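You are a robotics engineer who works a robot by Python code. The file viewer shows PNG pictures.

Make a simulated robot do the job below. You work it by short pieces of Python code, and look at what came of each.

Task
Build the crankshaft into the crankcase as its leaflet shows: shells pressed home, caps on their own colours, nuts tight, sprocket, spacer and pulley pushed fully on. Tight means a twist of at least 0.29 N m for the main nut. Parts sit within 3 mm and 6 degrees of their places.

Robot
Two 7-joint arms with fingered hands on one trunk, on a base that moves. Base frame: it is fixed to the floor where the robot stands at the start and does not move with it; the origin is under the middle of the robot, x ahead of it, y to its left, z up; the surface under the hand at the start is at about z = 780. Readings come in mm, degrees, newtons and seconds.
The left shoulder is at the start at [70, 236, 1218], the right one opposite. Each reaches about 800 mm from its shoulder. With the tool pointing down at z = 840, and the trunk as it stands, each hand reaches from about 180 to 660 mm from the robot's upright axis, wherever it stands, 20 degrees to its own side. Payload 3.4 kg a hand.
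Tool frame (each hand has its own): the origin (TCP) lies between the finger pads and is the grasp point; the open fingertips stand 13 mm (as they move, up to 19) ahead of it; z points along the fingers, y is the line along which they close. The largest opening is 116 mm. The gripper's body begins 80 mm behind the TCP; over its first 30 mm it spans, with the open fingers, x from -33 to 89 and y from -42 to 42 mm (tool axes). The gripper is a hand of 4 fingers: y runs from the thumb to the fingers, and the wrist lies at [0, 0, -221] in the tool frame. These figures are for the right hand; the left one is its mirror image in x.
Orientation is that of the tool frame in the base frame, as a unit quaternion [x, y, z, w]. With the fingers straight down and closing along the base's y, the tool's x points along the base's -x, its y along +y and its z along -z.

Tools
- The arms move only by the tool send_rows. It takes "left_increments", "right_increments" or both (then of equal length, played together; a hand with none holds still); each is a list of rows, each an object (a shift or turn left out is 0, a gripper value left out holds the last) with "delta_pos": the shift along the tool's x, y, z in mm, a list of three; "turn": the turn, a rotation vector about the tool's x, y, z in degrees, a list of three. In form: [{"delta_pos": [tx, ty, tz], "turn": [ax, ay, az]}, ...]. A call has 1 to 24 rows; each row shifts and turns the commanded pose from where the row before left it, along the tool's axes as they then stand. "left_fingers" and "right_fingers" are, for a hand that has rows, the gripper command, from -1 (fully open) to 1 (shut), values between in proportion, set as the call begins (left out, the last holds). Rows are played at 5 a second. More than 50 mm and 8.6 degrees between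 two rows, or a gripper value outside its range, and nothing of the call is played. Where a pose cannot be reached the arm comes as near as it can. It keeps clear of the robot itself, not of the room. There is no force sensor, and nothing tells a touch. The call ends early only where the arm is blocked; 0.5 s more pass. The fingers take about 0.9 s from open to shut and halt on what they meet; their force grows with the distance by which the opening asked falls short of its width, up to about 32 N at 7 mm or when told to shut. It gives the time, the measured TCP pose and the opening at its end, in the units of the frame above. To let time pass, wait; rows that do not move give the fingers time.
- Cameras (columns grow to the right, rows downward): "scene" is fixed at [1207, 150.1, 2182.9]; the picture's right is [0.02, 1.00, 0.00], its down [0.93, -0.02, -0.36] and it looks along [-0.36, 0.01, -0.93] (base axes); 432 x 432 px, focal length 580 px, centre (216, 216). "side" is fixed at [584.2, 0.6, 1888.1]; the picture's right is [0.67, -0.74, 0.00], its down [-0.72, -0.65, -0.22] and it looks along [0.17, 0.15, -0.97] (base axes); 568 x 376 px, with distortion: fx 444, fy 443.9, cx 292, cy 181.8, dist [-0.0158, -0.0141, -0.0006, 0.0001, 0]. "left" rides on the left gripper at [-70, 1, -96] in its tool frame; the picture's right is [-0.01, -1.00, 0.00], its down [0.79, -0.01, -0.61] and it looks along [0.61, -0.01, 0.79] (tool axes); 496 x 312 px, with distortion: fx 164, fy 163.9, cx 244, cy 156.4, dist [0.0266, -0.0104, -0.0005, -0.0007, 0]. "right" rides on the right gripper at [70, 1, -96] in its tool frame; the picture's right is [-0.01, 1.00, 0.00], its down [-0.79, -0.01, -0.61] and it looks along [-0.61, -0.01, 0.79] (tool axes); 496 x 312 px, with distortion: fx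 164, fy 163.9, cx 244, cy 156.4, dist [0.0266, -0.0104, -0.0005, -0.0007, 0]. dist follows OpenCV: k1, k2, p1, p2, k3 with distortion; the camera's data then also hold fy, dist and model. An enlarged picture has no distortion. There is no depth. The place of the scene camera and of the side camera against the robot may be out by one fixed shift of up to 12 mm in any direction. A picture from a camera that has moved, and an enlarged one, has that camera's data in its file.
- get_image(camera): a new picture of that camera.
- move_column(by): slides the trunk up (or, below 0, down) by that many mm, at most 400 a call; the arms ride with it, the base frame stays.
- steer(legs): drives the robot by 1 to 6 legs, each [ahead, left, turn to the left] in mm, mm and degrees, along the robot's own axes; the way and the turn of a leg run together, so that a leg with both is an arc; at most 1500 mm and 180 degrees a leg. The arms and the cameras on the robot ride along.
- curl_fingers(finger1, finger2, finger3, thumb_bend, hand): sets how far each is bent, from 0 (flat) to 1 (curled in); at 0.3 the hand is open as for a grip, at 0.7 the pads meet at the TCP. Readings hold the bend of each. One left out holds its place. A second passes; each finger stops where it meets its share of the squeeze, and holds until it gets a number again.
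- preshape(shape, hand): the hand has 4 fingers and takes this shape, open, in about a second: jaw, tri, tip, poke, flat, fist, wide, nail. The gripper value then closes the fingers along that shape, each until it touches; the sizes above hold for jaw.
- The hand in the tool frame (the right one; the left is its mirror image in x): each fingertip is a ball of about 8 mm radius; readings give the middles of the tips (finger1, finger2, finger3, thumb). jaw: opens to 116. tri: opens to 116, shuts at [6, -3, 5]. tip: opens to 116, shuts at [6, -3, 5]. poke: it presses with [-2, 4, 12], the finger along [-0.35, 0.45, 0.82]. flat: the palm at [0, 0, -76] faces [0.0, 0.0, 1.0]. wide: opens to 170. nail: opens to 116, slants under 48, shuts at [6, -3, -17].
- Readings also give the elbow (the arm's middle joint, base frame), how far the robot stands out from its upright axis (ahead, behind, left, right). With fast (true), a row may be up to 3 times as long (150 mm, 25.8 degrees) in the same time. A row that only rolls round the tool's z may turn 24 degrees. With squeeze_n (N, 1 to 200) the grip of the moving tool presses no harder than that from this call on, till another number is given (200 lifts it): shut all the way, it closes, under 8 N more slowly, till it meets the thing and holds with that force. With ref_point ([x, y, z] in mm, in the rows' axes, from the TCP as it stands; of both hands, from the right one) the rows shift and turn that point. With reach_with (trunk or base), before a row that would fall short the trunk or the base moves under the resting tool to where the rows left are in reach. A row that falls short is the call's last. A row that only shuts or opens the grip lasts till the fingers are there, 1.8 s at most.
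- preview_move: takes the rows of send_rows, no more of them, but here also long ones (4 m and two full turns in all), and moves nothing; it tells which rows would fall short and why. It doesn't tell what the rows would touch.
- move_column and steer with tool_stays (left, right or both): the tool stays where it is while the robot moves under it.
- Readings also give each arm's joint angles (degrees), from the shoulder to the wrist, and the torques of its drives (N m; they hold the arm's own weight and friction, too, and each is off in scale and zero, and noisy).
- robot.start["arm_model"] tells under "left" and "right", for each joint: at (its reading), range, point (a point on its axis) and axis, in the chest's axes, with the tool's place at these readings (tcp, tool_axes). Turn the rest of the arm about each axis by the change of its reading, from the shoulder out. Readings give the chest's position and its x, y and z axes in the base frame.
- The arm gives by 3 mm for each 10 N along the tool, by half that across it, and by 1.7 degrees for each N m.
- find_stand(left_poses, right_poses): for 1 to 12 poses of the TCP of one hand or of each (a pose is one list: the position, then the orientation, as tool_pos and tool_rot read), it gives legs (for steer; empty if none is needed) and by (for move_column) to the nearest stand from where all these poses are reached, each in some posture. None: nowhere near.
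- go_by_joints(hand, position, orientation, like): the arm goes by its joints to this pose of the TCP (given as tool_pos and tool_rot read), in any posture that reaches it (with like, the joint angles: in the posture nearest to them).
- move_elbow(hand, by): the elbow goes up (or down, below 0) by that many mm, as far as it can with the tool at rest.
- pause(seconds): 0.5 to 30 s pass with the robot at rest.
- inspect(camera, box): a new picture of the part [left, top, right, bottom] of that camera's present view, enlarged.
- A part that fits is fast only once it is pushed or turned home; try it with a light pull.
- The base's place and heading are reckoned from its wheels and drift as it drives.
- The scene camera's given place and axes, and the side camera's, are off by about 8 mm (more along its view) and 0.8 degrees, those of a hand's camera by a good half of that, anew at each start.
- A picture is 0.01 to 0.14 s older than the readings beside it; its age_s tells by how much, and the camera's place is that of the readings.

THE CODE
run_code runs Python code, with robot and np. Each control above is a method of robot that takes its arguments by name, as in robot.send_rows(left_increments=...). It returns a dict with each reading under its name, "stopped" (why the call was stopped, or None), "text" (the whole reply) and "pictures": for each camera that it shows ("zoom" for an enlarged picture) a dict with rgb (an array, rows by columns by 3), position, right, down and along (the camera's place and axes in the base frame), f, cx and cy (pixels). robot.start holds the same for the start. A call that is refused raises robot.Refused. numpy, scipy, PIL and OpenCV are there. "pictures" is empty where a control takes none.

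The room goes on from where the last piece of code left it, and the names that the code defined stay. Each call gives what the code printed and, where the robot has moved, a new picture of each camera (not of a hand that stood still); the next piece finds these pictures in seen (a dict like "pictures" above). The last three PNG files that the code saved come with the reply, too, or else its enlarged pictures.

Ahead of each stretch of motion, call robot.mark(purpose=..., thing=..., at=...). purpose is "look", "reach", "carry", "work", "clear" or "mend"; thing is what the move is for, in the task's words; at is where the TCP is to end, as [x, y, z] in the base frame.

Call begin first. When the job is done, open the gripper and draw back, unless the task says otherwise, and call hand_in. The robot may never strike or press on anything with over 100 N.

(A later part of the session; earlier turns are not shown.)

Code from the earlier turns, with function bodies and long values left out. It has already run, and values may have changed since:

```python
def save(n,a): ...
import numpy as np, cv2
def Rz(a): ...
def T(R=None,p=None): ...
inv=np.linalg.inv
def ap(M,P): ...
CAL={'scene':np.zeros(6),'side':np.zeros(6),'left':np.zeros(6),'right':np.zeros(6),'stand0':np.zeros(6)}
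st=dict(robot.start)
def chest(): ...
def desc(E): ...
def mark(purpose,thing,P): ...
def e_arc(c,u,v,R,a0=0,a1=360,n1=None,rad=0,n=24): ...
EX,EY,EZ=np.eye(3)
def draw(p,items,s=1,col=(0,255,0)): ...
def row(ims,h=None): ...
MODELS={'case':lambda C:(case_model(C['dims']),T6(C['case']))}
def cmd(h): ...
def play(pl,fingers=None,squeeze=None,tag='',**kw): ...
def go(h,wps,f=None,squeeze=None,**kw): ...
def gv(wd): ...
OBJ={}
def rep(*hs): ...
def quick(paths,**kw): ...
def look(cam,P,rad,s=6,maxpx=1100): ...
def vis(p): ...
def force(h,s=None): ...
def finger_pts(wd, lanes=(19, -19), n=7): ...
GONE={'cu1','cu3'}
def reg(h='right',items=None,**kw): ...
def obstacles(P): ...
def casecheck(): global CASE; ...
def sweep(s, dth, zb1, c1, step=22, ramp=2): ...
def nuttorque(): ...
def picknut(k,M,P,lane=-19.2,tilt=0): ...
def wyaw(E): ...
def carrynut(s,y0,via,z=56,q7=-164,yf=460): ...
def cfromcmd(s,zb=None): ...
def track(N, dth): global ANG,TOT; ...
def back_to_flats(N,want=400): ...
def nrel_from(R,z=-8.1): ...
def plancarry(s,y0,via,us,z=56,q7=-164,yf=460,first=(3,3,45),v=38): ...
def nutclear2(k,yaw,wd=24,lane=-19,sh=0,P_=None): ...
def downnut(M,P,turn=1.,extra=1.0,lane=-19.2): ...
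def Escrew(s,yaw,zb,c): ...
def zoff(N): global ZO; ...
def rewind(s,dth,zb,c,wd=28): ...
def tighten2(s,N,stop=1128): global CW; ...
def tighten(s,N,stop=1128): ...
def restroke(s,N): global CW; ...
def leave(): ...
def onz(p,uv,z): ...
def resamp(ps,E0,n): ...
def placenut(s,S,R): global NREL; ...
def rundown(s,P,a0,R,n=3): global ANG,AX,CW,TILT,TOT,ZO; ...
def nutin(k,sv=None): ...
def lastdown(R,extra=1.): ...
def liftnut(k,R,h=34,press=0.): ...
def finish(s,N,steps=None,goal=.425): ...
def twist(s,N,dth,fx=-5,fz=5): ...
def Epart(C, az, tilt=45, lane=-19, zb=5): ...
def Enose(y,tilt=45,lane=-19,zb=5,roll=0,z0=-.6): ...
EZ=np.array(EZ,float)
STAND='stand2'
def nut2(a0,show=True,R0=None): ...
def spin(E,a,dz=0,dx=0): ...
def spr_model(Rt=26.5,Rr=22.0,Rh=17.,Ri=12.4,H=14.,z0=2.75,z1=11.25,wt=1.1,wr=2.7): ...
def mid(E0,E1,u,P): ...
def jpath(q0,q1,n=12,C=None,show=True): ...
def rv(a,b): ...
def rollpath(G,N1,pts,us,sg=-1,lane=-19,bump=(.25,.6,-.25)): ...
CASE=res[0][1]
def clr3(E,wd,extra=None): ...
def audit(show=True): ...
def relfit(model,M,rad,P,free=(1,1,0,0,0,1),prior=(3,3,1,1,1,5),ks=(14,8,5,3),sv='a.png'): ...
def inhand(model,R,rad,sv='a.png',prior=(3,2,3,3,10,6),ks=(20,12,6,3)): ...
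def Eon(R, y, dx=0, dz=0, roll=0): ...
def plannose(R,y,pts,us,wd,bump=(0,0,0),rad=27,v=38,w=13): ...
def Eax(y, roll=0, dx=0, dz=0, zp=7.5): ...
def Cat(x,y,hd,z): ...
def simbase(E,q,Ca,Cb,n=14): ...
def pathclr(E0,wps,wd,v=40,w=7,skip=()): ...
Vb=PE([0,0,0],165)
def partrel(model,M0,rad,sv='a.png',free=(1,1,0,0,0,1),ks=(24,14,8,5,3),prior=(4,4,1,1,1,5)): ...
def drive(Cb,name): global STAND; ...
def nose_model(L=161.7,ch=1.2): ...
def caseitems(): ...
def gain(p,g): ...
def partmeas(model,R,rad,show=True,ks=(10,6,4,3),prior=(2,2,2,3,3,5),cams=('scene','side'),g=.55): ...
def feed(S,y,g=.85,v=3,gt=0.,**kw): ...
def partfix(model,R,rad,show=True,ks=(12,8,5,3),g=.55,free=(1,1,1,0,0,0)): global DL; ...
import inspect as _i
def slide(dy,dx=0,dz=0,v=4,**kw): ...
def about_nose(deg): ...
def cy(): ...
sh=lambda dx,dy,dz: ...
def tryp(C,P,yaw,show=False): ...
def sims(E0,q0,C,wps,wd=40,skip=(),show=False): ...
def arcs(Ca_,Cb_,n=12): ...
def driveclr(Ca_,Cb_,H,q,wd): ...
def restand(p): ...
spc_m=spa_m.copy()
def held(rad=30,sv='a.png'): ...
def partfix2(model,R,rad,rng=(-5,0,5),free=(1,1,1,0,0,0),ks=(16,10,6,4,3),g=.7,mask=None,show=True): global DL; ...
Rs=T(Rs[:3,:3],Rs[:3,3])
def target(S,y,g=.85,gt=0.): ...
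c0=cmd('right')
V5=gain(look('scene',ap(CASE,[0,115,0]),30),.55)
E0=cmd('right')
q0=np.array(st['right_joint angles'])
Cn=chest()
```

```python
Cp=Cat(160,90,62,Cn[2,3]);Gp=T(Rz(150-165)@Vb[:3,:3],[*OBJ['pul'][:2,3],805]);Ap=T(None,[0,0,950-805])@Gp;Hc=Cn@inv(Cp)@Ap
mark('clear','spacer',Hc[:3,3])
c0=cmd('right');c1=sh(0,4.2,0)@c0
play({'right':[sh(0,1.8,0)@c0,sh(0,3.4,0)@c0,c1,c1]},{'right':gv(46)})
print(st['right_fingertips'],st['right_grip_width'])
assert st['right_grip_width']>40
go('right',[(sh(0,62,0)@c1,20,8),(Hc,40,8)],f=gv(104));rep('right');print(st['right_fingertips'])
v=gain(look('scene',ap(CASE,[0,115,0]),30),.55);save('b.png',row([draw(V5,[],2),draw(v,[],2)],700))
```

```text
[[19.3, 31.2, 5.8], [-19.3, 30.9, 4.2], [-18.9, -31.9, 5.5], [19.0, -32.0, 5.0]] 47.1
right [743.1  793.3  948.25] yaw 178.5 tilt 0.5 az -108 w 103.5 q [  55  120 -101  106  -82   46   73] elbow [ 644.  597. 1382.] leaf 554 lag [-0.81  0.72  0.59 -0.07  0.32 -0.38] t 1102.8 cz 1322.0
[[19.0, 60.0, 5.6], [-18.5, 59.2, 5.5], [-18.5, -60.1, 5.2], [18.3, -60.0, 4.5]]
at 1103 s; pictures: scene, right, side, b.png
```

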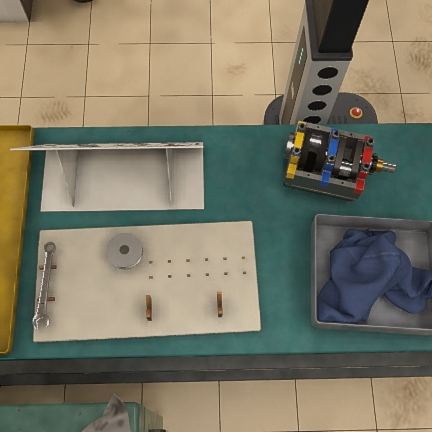

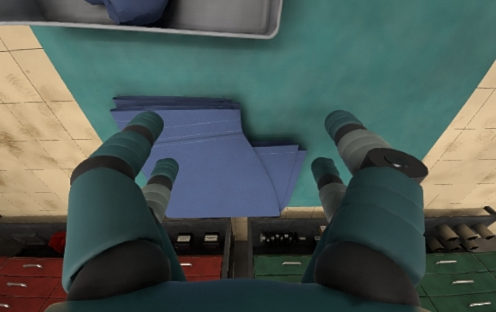

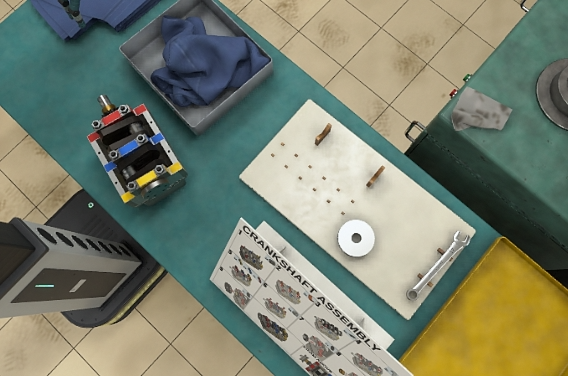

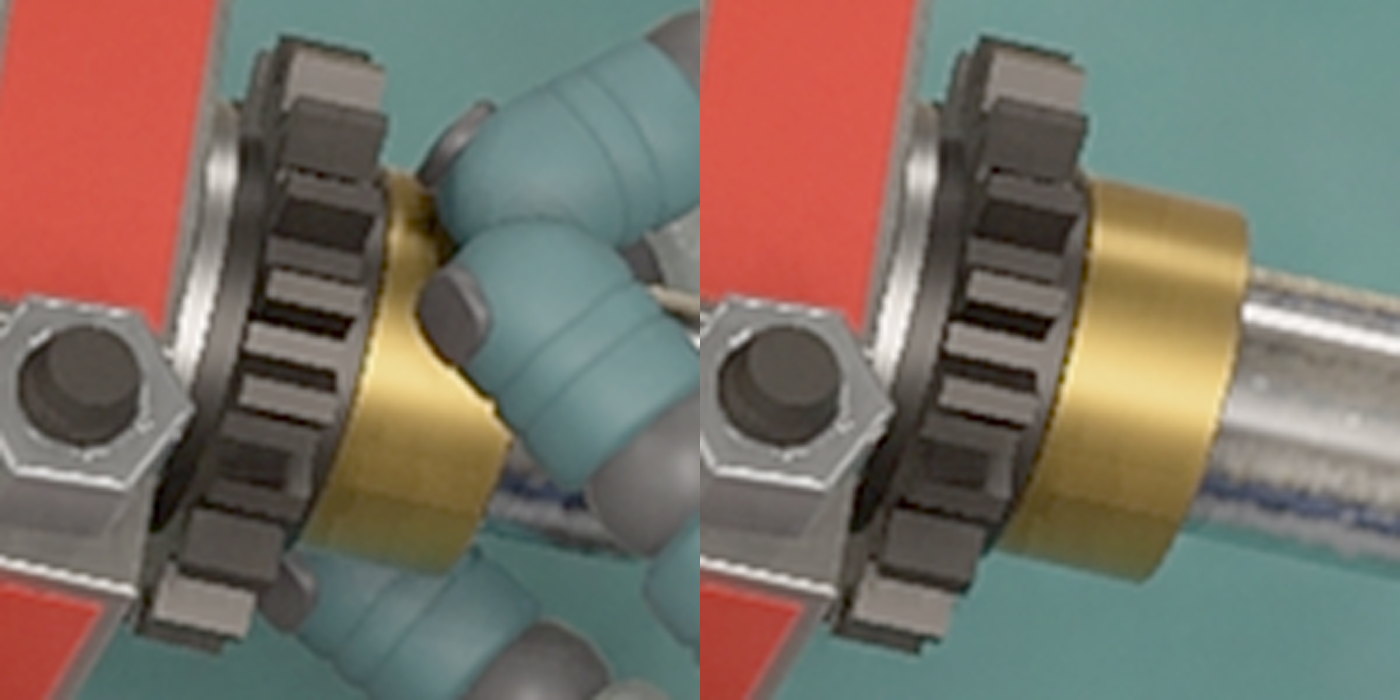

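```python
mark('reach','pulley',Gp[:3,3])
Cn=chest();Cp=Cat(160,90,62,Cn[2,3])
drive(Cp,'stand6');rep('right');print(desc(chest()))
p=reg('right');restand(p);rep('right')
pm,pM=MODELS['pul'](CAL);print(pM[:3,3],len(pm),np.unique(np.c_[np.hypot(pm[:,0],pm[:,1]),pm[:,2]].round(1),axis=0))
Rp=partrel(pm,pM,58);print('pulley by vis',ap(vis(p),Rp[:3,3]))
```

```text
leg [-520.  -131.5  -28.1] to [155.5  89.4]
at 151.7 73.0 63.2 clock: 1105.8 left_tool_pos: [72.4, 537.5, 1198.2] left_tool
right [753.14 -41.32 948.33] yaw 151.4 tilt 0.4 az -161 w 103.5 q [  55  120 -101  106  -82   46   73] elbow [ 578. -173. 1380.] leaf 147 lag [ 1.02  0.29  0.5  -0.08 -0.01 -0.17] t 1105.8 cz 1320.9
[ 156.22   70.09 1320.38] yaw 237.5 tilt 179.8 az -75
shot [-7.28 -3.42  0.25  0.02  0.06 -0.4 ] 80 0.1 pegs ['h0', 'g0', 'h1', 'h3', 'g3', 'h5', 'g5'] [ 0.   0.1  0.1  0.5  0.  -0.5 -0.4  0.   0.4  0.2 -0.4 -0.3  0.6 -0.6]
[759.62 -36.57 948.03] yaw 151.8 tilt 0.4 az -153 | read [753.14 -41.32 948.33] yaw 151.4 tilt 0.4 az -161 | cmd [753.89 -40.56 948.83] yaw 151.2 tilt 0.3 az -151
stand [ 4.71 -4.51 -0.56  0.02  0.02 -0.38] -> [ 9.3  -0.6  -0.76  0.02  0.02 -0.06]
right [759.62 -36.57 948.13] yaw 151.7 tilt 0.4 az -161 w 103.5 q [  55  120 -101  106  -82   46   73] elbow [ 586. -169. 1379.] leaf 153 lag [ 1.02  0.29  0.5  -0.08 -0.01 -0.17] t 1105.8 cz 1320.9
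[754.91 -37.02 790.33] 80 [[12.3 21. ]
 [44.1 21. ]]
in tool [  1.7   3.2 157.5] [ 0.01  0.   -1.  ] 80
pulley by vis [761.36 -32.34 790.32]
at 1106 s; pictures: scene, right, left, side, a.png
```

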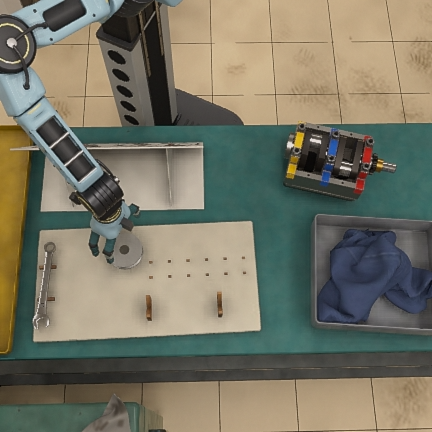

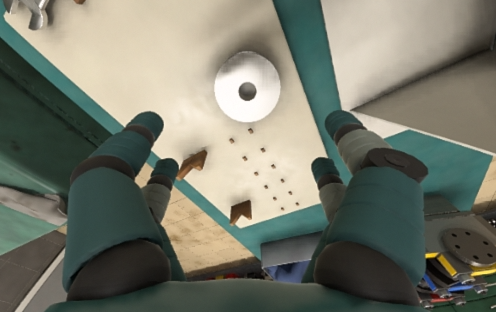

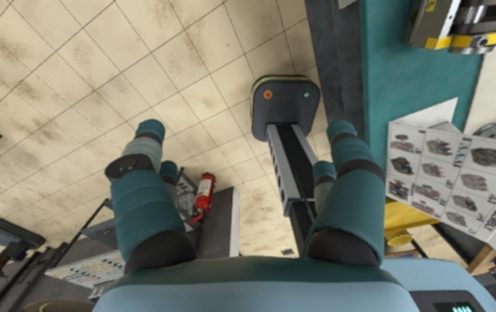

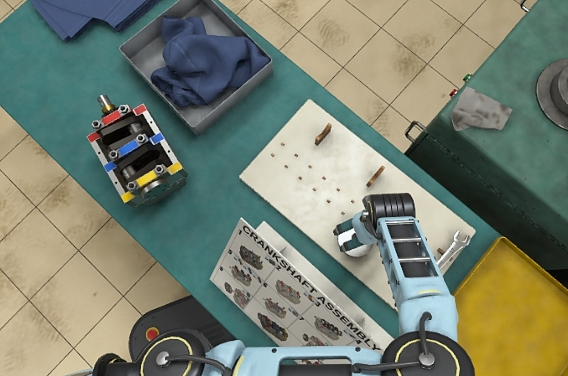

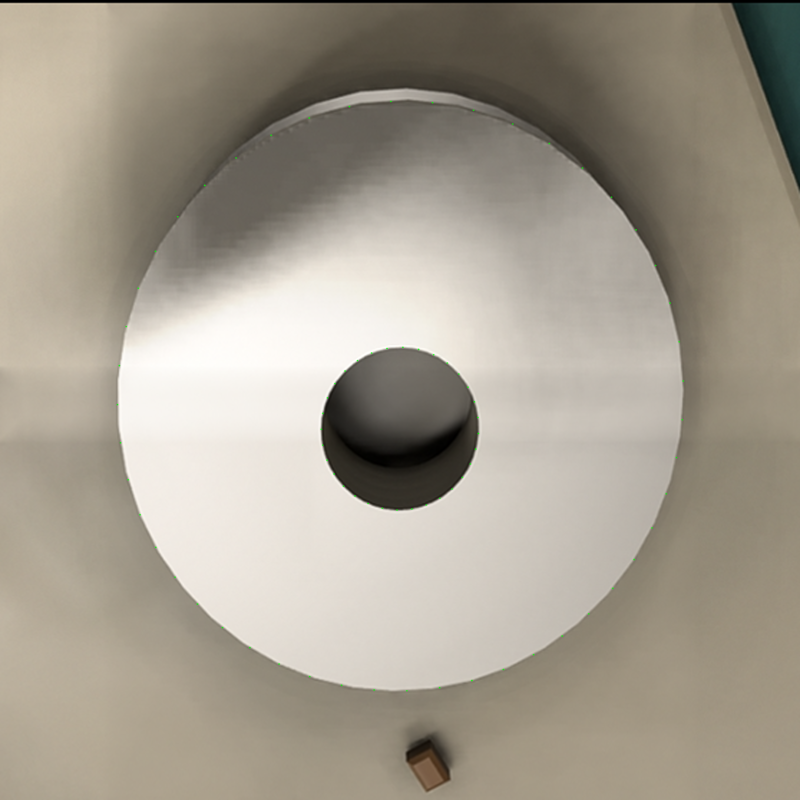

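```python
Gp=T(Rz(151-165)@Vb[:3,:3],[755.9,-36.6,805.3])
pl=quick({'right':[(T(None,[0,0,60])@Gp,30,7),(T(None,[0,0,22])@Gp,16,7)]})
play(pl);rep('right');print(st['right_fingertips'])
Rp=partrel(pm,pM,58);Fv=force('right');print(Fv.round(1))
```

```text
right 8 rows; min leaf 132 max err 0.0 end [  54   99 -118   90  -79   26   75] [ 639. -118. 1318.] margin [115  28  29  38  80  70  96]
right [756.43 -33.11 825.55] yaw 151.2 tilt 0.3 az -87 w 103.5 q [  50   98 -116   90  -78   25   75] elbow [ 641. -107. 1322.] leaf 133 lag [-3.31  1.23  1.75  0.16  0.25 -0.18] t 1107.9 cz 1321.4
[[19.0, 60.0, 5.6], [-18.5, 59.2, 5.5], [-18.5, -60.1, 5.2], [18.3, -60.0, 4.5]]
in tool [ 4.2 -1.  35.2] [ 0. -0. -1.] 67
[-0.8  0.   1.9  0.2  0.2  0. ]
at 1108 s; pictures: scene, right, left, side, a.png
```

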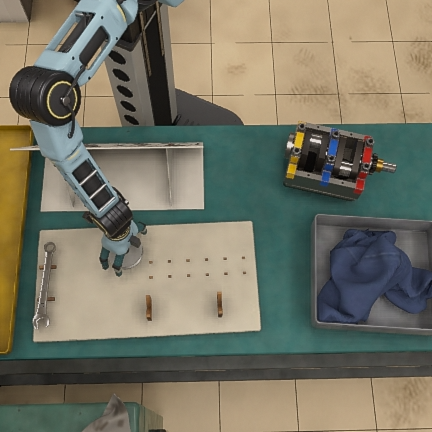

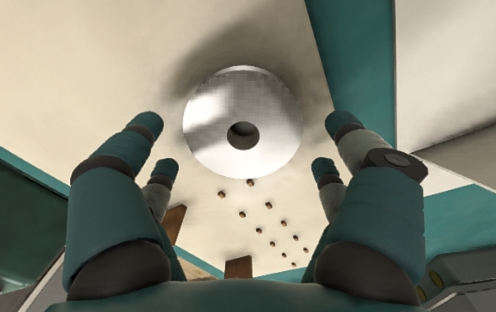

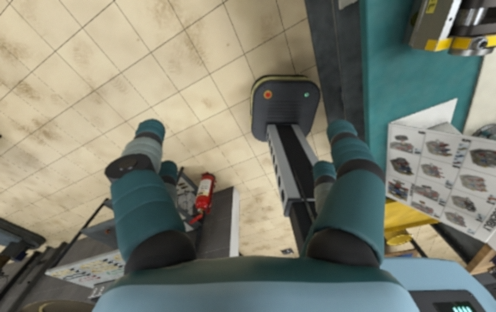

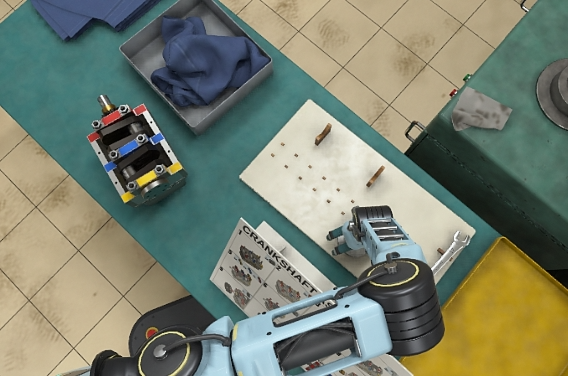

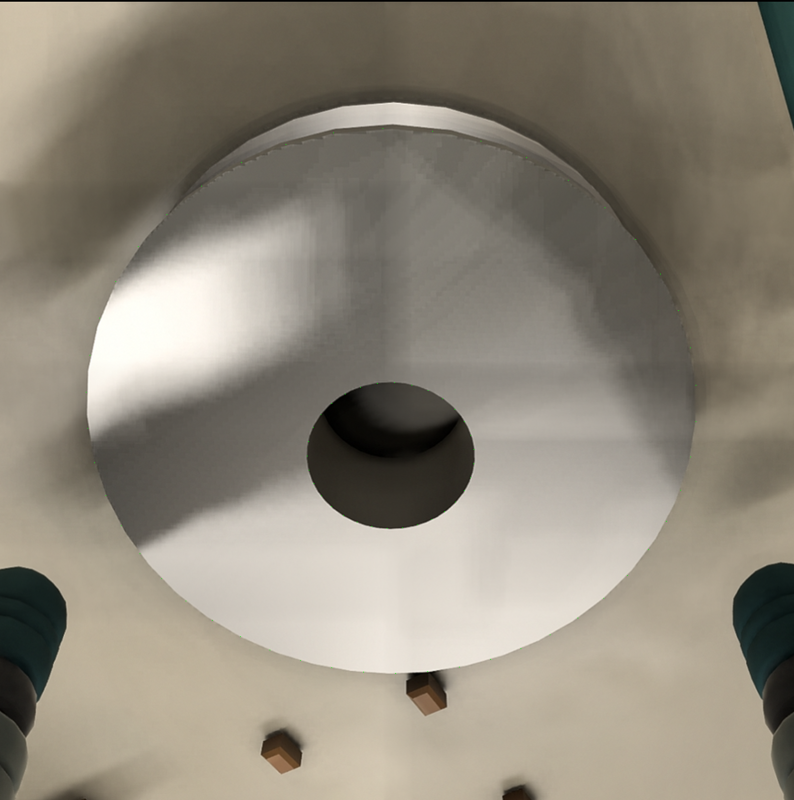

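```python
c0=cmd('right');G=c0@T(None,[3.7,-.9,19.8])
go('right',[(c0@T(None,[3.7,-.9,10]),8,5),(G,5,5)],sm=.8)
Rp=partrel(pm,pM,58,sv=None);rep('right')
if np.abs(Rp[:2,3]).max()<1.8 and 14<Rp[2,3]<16.6:
    play({'right':[cmd('right')]*6},{'right':1},squeeze=200);rep('right');print(st['right_fingertips'])
    Rp=inhand(pm,Rp,58,prior=(2,2,2,3,3,6),ks=(12,6,3))
```

```text
in tool [ 0.4  0.6 15.2] [ 0. -0. -1.] 36
right [755.5  -37.73 805.48] yaw 151.2 tilt 0.3 az -89 w 103.5 q [  49   94 -119   86  -72   22   71] elbow [ 647.  -95. 1308.] leaf 129 lag [-2.52  0.7   2.02  0.15  0.27 -0.18] t 1109.3 cz 1321.4
right [755.35 -38.11 805.15] yaw 151.2 tilt 0.2 az -113 w 70.5 q [  49   94 -119   86  -72   22   71] elbow [ 646.  -95. 1306.] leaf 129 lag [-2.11  0.64  2.35  0.02  0.19 -0.18] t 1111.8 cz 1321.4
[[19.4, 45.4, 5.3], [-18.8, 46.3, 5.6], [-18.9, -43.8, 4.8], [20.0, -42.2, 4.4]]
in tool [-0.9  0.7 15.7] axis [ 0. -0. -1.] pitch 0.1 n 60
at 1112 s; pictures: scene, right, side, a.png
```

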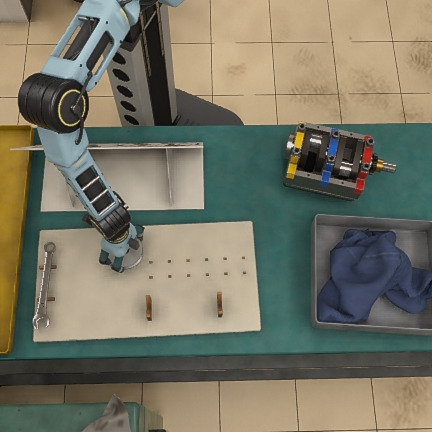

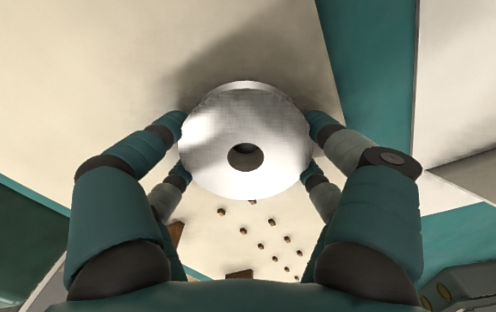

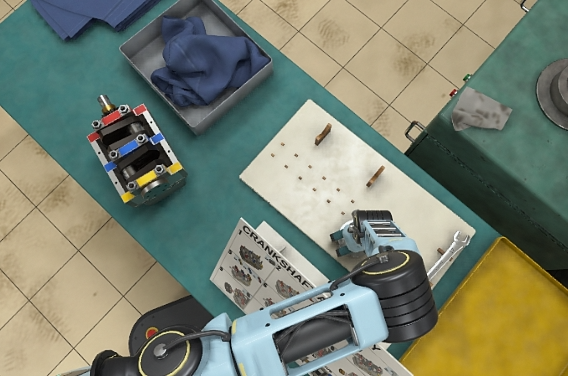

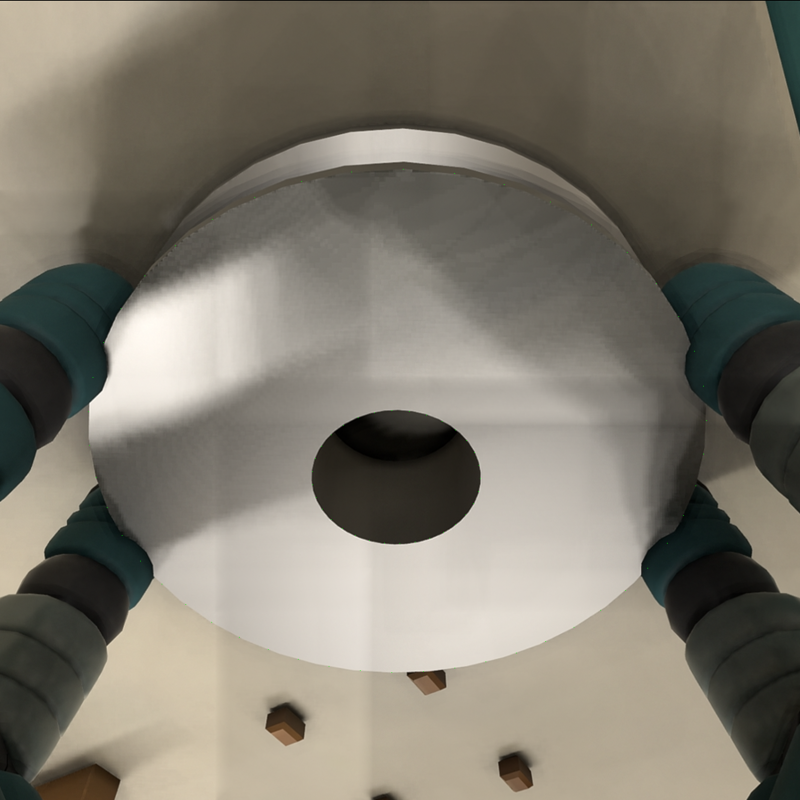

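```python
mark('carry','pulley',Eax(138.5,zp=5)[:3,3])
c0=cmd('right');go('right',[(T(None,[0,0,30])@c0,8,5)],sm=.8);rep('right');print(st['right_fingertips'],(force('right')-Fv).round(1))
Rp=inhand(pm,Rp,58,prior=(2,2,3,3,3,6),ks=(16,10,6,3))
```

```text
right [754.09 -39.09 836.17] yaw 151.2 tilt 0.3 az -91 w 70.4 q [  51  102 -115   93  -80   27   75] elbow [ 633. -117. 1328.] leaf 132 lag [-0.64  1.28  1.33  0.14  0.28 -0.18] t 1114.2 cz 1318.4
[[19.4, 45.4, 5.3], [-18.8, 46.3, 5.6], [-18.9, -43.8, 4.8], [20.0, -42.2, 4.4]] [ 0.1  0.1 -1.7  0.  -0.   0. ]
in tool [-1.   0.7 15.8] axis [-0.  0. -1.] pitch -0.1 n 62
at 1114 s; pictures: scene, right, side, a.png
```

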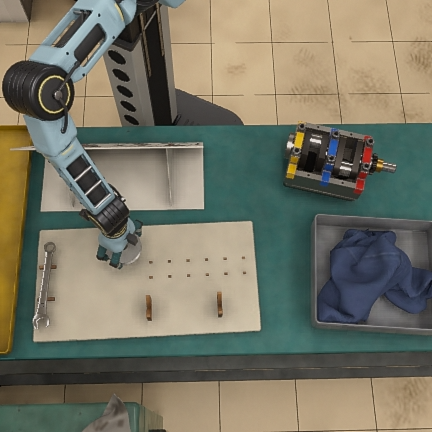

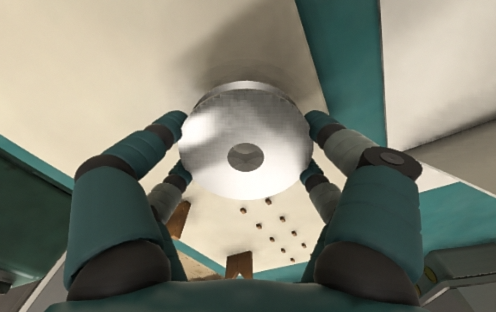

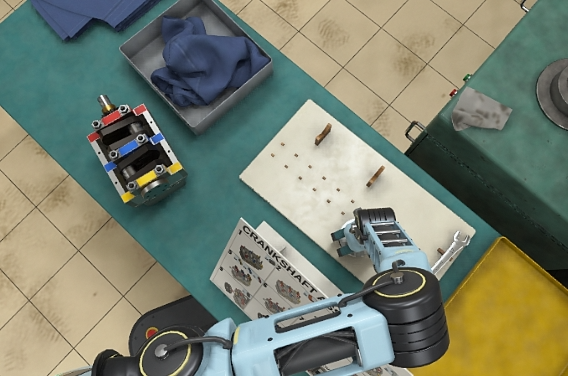

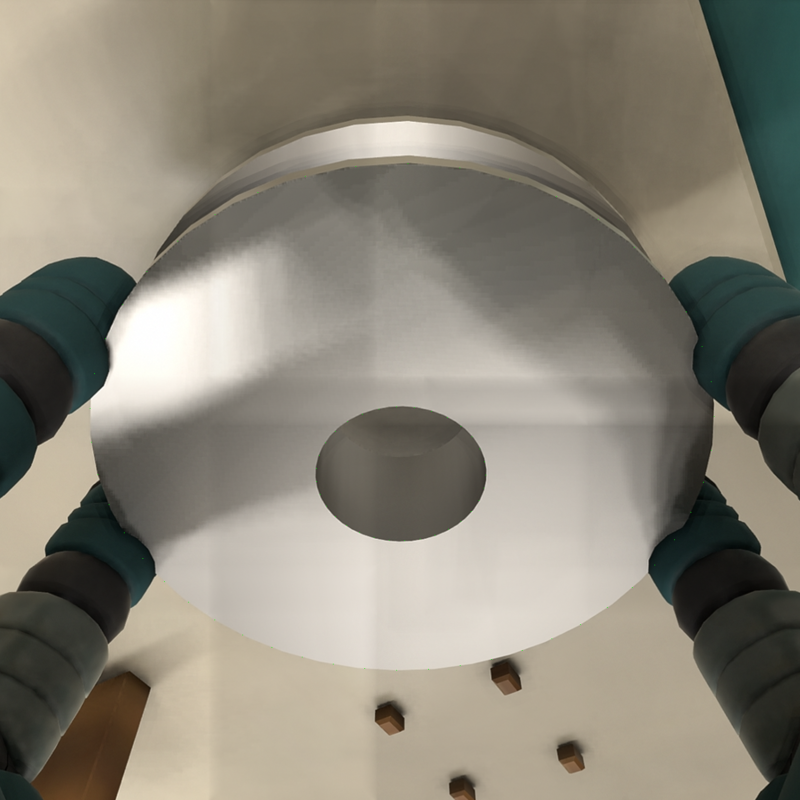

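```python
GONE.add('pul') if isinstance(GONE,set) else GONE.append('pul')
Ap=T(Gp[:3,:3],[755,-37,952]);go('right',[(Ap,28,7)]);rep('right')
Cb=Cat(160,628,90,chest()[2,3])
dc=driveclr(chest(),Cb,cmd('right'),st['right_joint angles'],72);print(dc)
assert min(o[1][1] for o in dc)>45 and st['right_grip_width']>66
drive(Cb,'stand7');rep('right');print(st['right_fingertips'],desc(chest()))
Rp=inhand(pm,Rp,58,prior=(2,2,3,3,3,6),ks=(16,10,6,3))
```

```text
right [755.89 -33.32 950.31] yaw 151.2 tilt 0.3 az -93 w 70.1 q [  54  121 -101  108  -84   45   75] elbow [ 582. -168. 1387.] leaf 149 lag [-3.65  1.01  1.69  0.14  0.29 -0.15] t 1116.2 cz 1323.5
[([755.0, -37.0], ('leaf', 79.7), 149), ([770.0, 38.0], ('leaf', 93.9), 163), ([781.0, 113.0], ('leaf', 105.1), 174), ([789.0, 189.0], ('rest196', 107.0), 185), ([794.0, 265.0], ('rest196', 112.9), 216), ([796.0, 341.0], ('bin', 103.4), 263), ([795.0, 417.0], ('bin', 88.4), 316), ([790.0, 493.0], ('bin', 88.5), 360), ([782.0, 569.0], ('bin', 88.6), 406), ([771.0, 644.0], ('bin', 88.7), 455), ([757.0, 719.0], ('bin', 92.1), 504), ([740.0, 793.0], ('bin', 131.6), 556)]
leg [541.9 130.7  26.7] to [151.  625.8]
at 151.6 615.9 88.1 clock: 1120.5 left_tool_pos: [-113.6, 1008.3, 1197.4] left_t
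right [747.21 767.29 950.82] yaw 175.9 tilt 0.2 az -63 w 70.2 q [  54  121 -101  108  -83   45   75] elbow [ 649.  575. 1387.] leaf 540 lag [-0.26 -0.43  0.59  0.    0.08  0.01] t 1120.5 cz 1323.9
[[19.4, 45.4, 5.3], [-18.6, 46.6, 4.8], [-18.9, -43.8, 4.8], [18.7, -42.4, 4.1]] [ 164.75  618.48 1323.4 ] yaw 63.5 tilt 179.9 az 31
in tool [-1.2  0.8 15.8] axis [-0.  0. -1.] pitch -0.2 n 57
at 1121 s; pictures: scene, right, left, side, a.png
```

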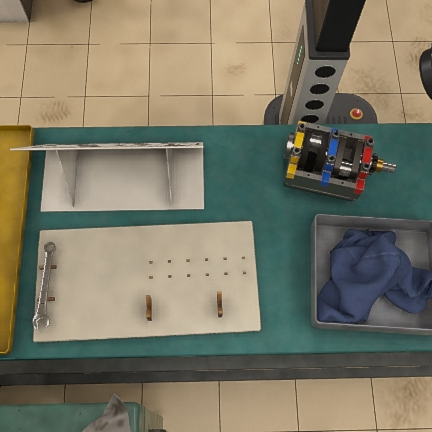

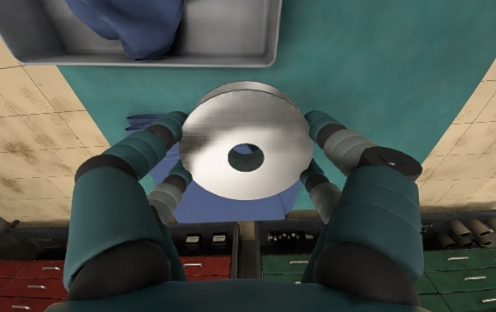

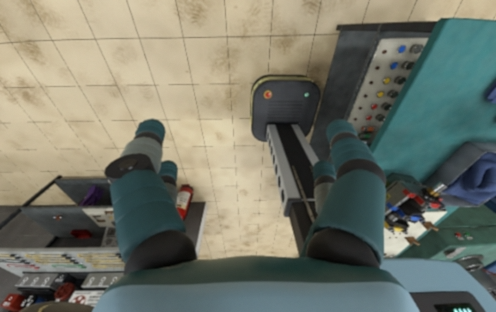

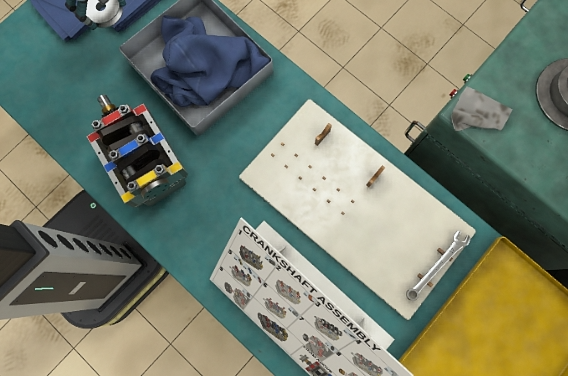

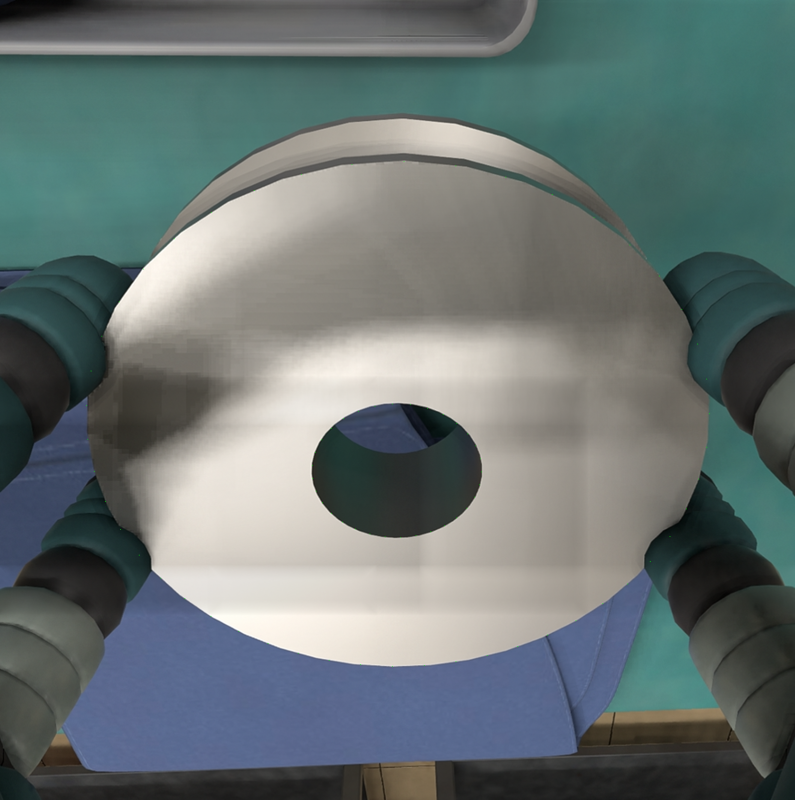

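```python
CAL[STAND]=np.array(CAL['stand5'],float).copy()
puc_m=np.vstack([e_arc([0,0,s*10.5],EX,EY,44.1,n1=s*EZ,rad=1,n=72) for s in(1,-1)]+[e_arc([0,0,s*10.5],EX,EY,12.3,n1=s*EZ,n=40) for s in(1,-1)])
Ru=T(np.diag([1.,-1,-1]),[-1.1,.8,5.3])
wp=[(Eax(218,dx=4,dz=4,zp=5.3),34,7.5),(Eax(194,dx=0,dz=0,zp=5.3),12,8)]
q1,r1=sims(cmd('right'),st['right_joint angles'],chest(),wp,72);print(r1)
go('right',wp);rep('right');print(st['right_fingertips']);F0=force('right')
DL=np.eye(4)
S=partfix2(puc_m,Ru,48,rng=(-4,0,4),free=(1,1,1,1,1,0))
Rp=inhand(pm,Rp,58,sv='b.png',prior=(2,2,3,3,3,6),ks=(16,10,6,3))
```

```text
(17, 'leaf', 537, 'err', 0.0, [102, 27, 41, 36, 78, 1, 76], 7, [36, 57, -106, 57, -68, 112, 94], (44.9, 'bin'))
right [597.01 668.82 899.74] yaw 164.9 tilt 89.9 az -105 w 70.0 q [  33   57 -101   57  -70  113   95] elbow [ 618.  760. 1179.] leaf 588 lag [ 0.25  0.6  -1.24 -0.06 -0.12  0.05] t 1124.6 cz 1323.4
[[19.2, 43.9, 5.1], [-18.6, 46.6, 4.8], [-18.9, -43.8, 4.8], [18.7, -42.4, 4.1]]
part vs nose [ -5.2  195.91  -1.78] axis x,z deg [-0.6  0.1] [(166, [-5.2, 195.9, -1.8]), (166, [-5.2, 195.9, -1.8]), (166, [-5.2, 195.9, -1.8]), (166, [-5.2, 195.9, -1.8])] F [0. 0. 0. 0. 0. 0.] | seen-read [-3.5  1.6 -0.9] lag [ 0.3  0.6 -1.2]
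in tool [-1.6  0.8 16. ] axis [-0.01 -0.   -1.  ] pitch -0.4 n 20
at 1125 s; pictures: scene, right, side, a.png, b.png
```

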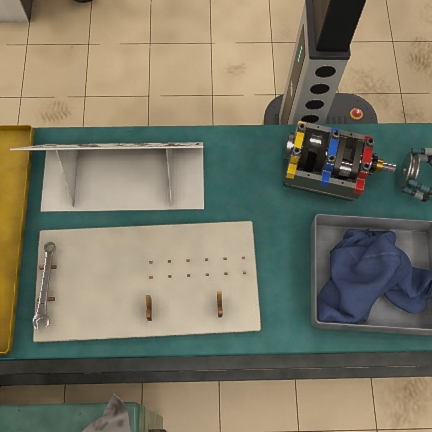

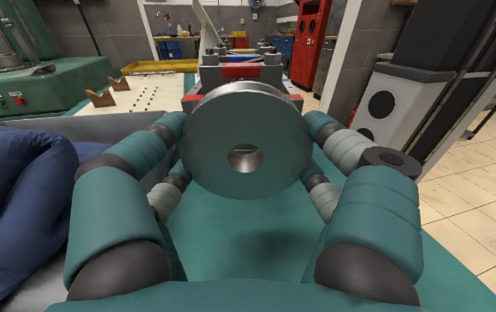

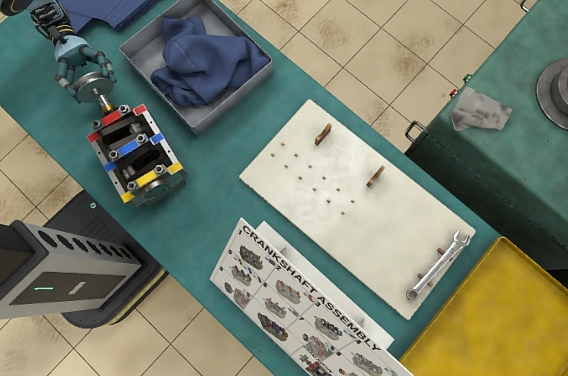

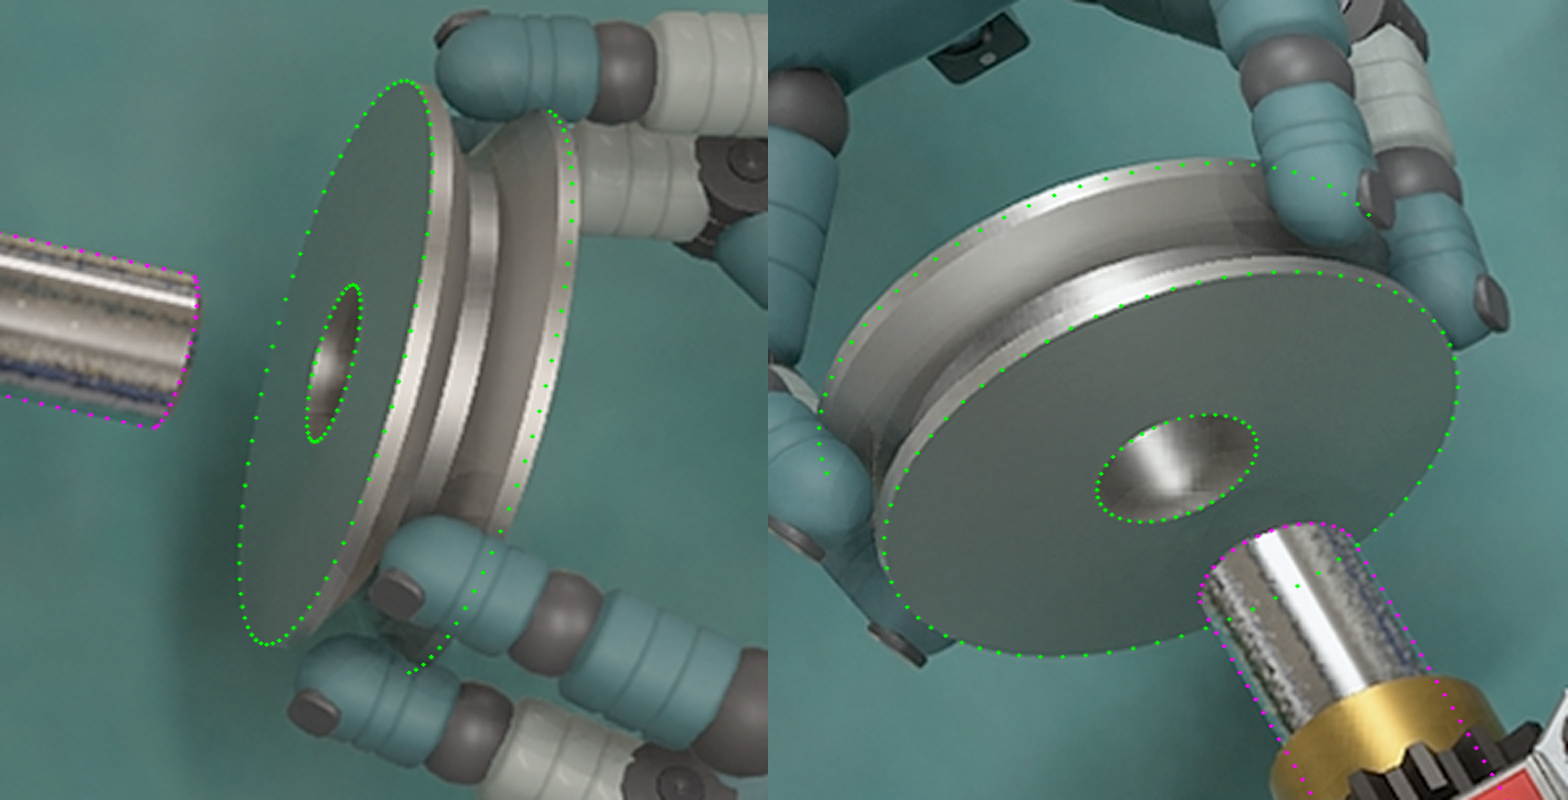

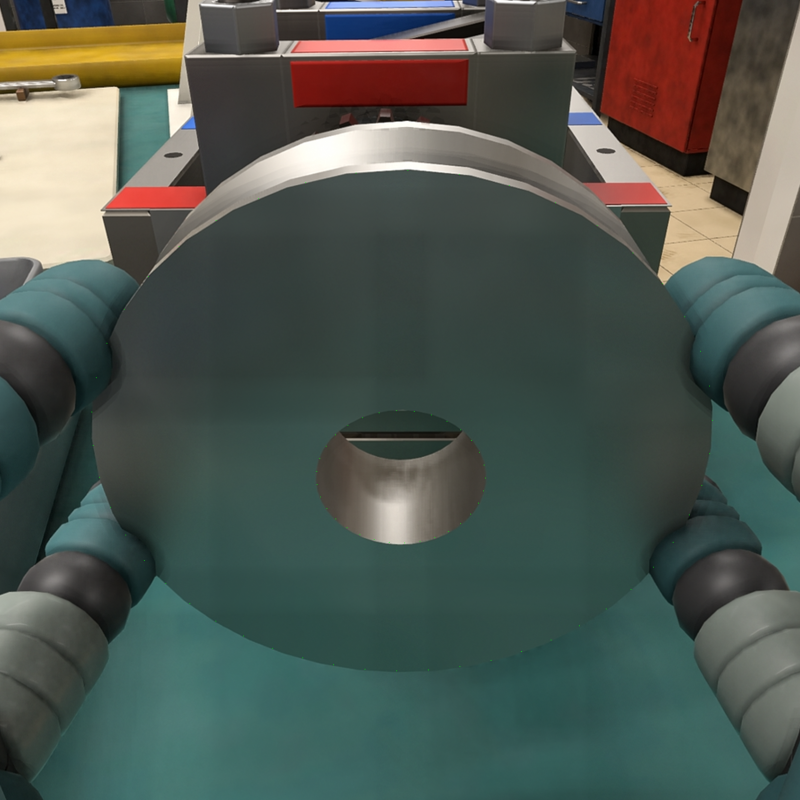

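```python
puc_m=np.vstack([e_arc([0,0,z],EX,EY,44.1,n1=s*EZ,rad=1,n=72) for s,z in((1,11.4),(-1,-10.5))]+[e_arc([0,0,z],EX,EY,12.3,n1=s*EZ,n=40) for s,z in((1,11.4),(-1,-10.5))])
print(S[:3,2])
go('right',[(target(S,182,.95,.5),5,2),(target(S,175,.95,.5),4,2)],sm=.7)
S=partfix2(puc_m,Ru,48,rng=(-2,0,2),free=(1,1,1,1,1,0),ks=(8,5,3,2));rep('right')
```

```text
[-0.01  1.    0.  ]
part vs nose [ -0.75 174.2   -0.08] axis x,z deg [-0.1  0.1] [(199, [-0.8, 174.2, -0.1]), (199, [-0.8, 174.2, -0.1]), (199, [-0.8, 174.2, -0.1]), (199, [-0.8, 174.2, -0.1])] F [-1.3  0.5 -1.9  0.1  0.3  0. ] | seen-read [-3.7  1.6 -0.4] lag [-0.3  0.9 -0.5]
right [595.93 646.68 900.88] yaw 164.6 tilt 90.0 az -105 w 70.0 q [  32   60 -102   62  -70  110   96] elbow [ 625.  746. 1184.] leaf 566 lag [-0.3   0.89 -0.5  -0.22 -0.03 -0.02] t 1127.5 cz 1323.4
at 1127 s; pictures: scene, right, side, a.png
```

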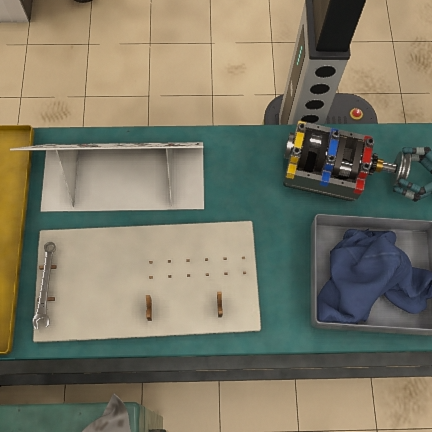

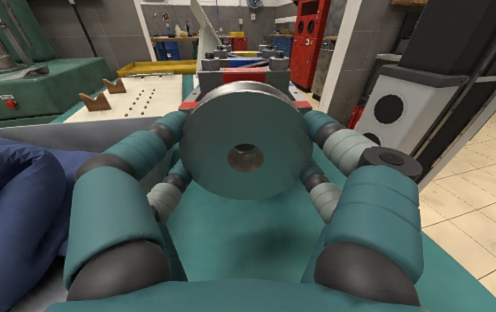

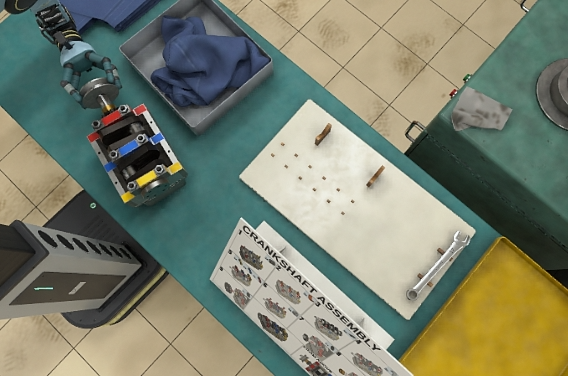

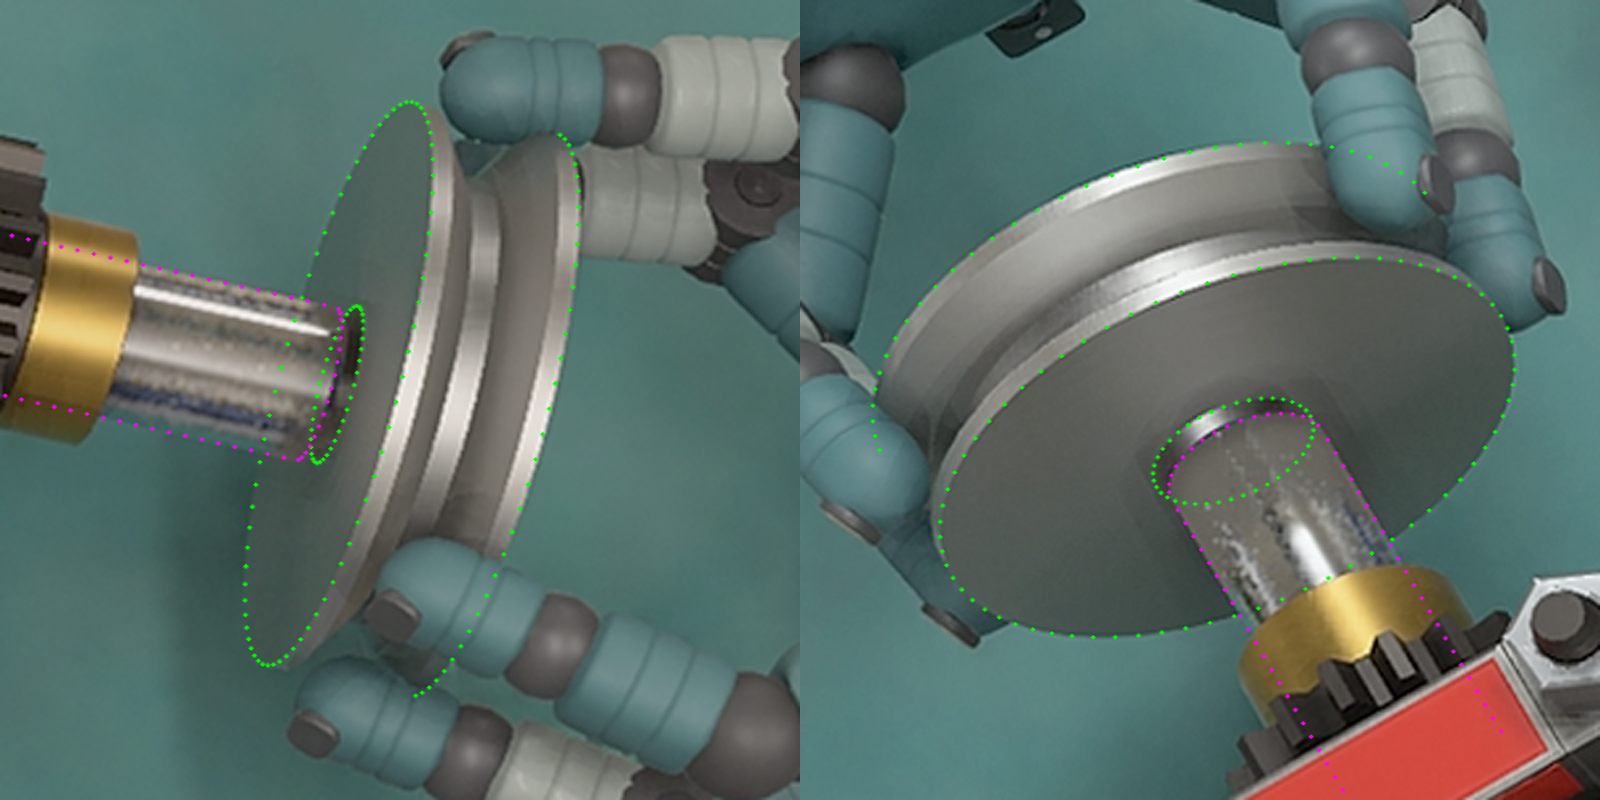

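```python
go('right',[(target(S,173.4,.9,0),1.,2),(target(S,162,.9,0),2.5,2)],sm=.7)
S=partfix2(puc_m,Ru,48,rng=(-2,0,2),free=(1,1,1,1,1,0),ks=(8,5,3,2));print(st['right_fingertips'],cy())
```

```text
part vs nose [  0.24 162.19   0.48] axis x,z deg [-0.1  0.1] [(180, [0.2, 162.2, 0.5]), (180, [0.3, 162.2, 0.5]), (179, [0.2, 162.2, 0.5]), (179, [0.2, 162.2, 0.5])] F [-0.1 -0.4 -0.2 -0.   0.   0.1] | seen-read [-4.   1.4 -0.3] lag [ 0.1  0.4 -1. ]
[[19.2, 43.9, 5.1], [-18.6, 46.6, 4.8], [-18.9, -43.8, 4.8], [18.7, -42.4, 4.1]] (array([  5.26, 167.19,   1.26]), array([  5.64, 166.17,   1.16]))
at 1130 s; pictures: scene, right, side, a.png
```

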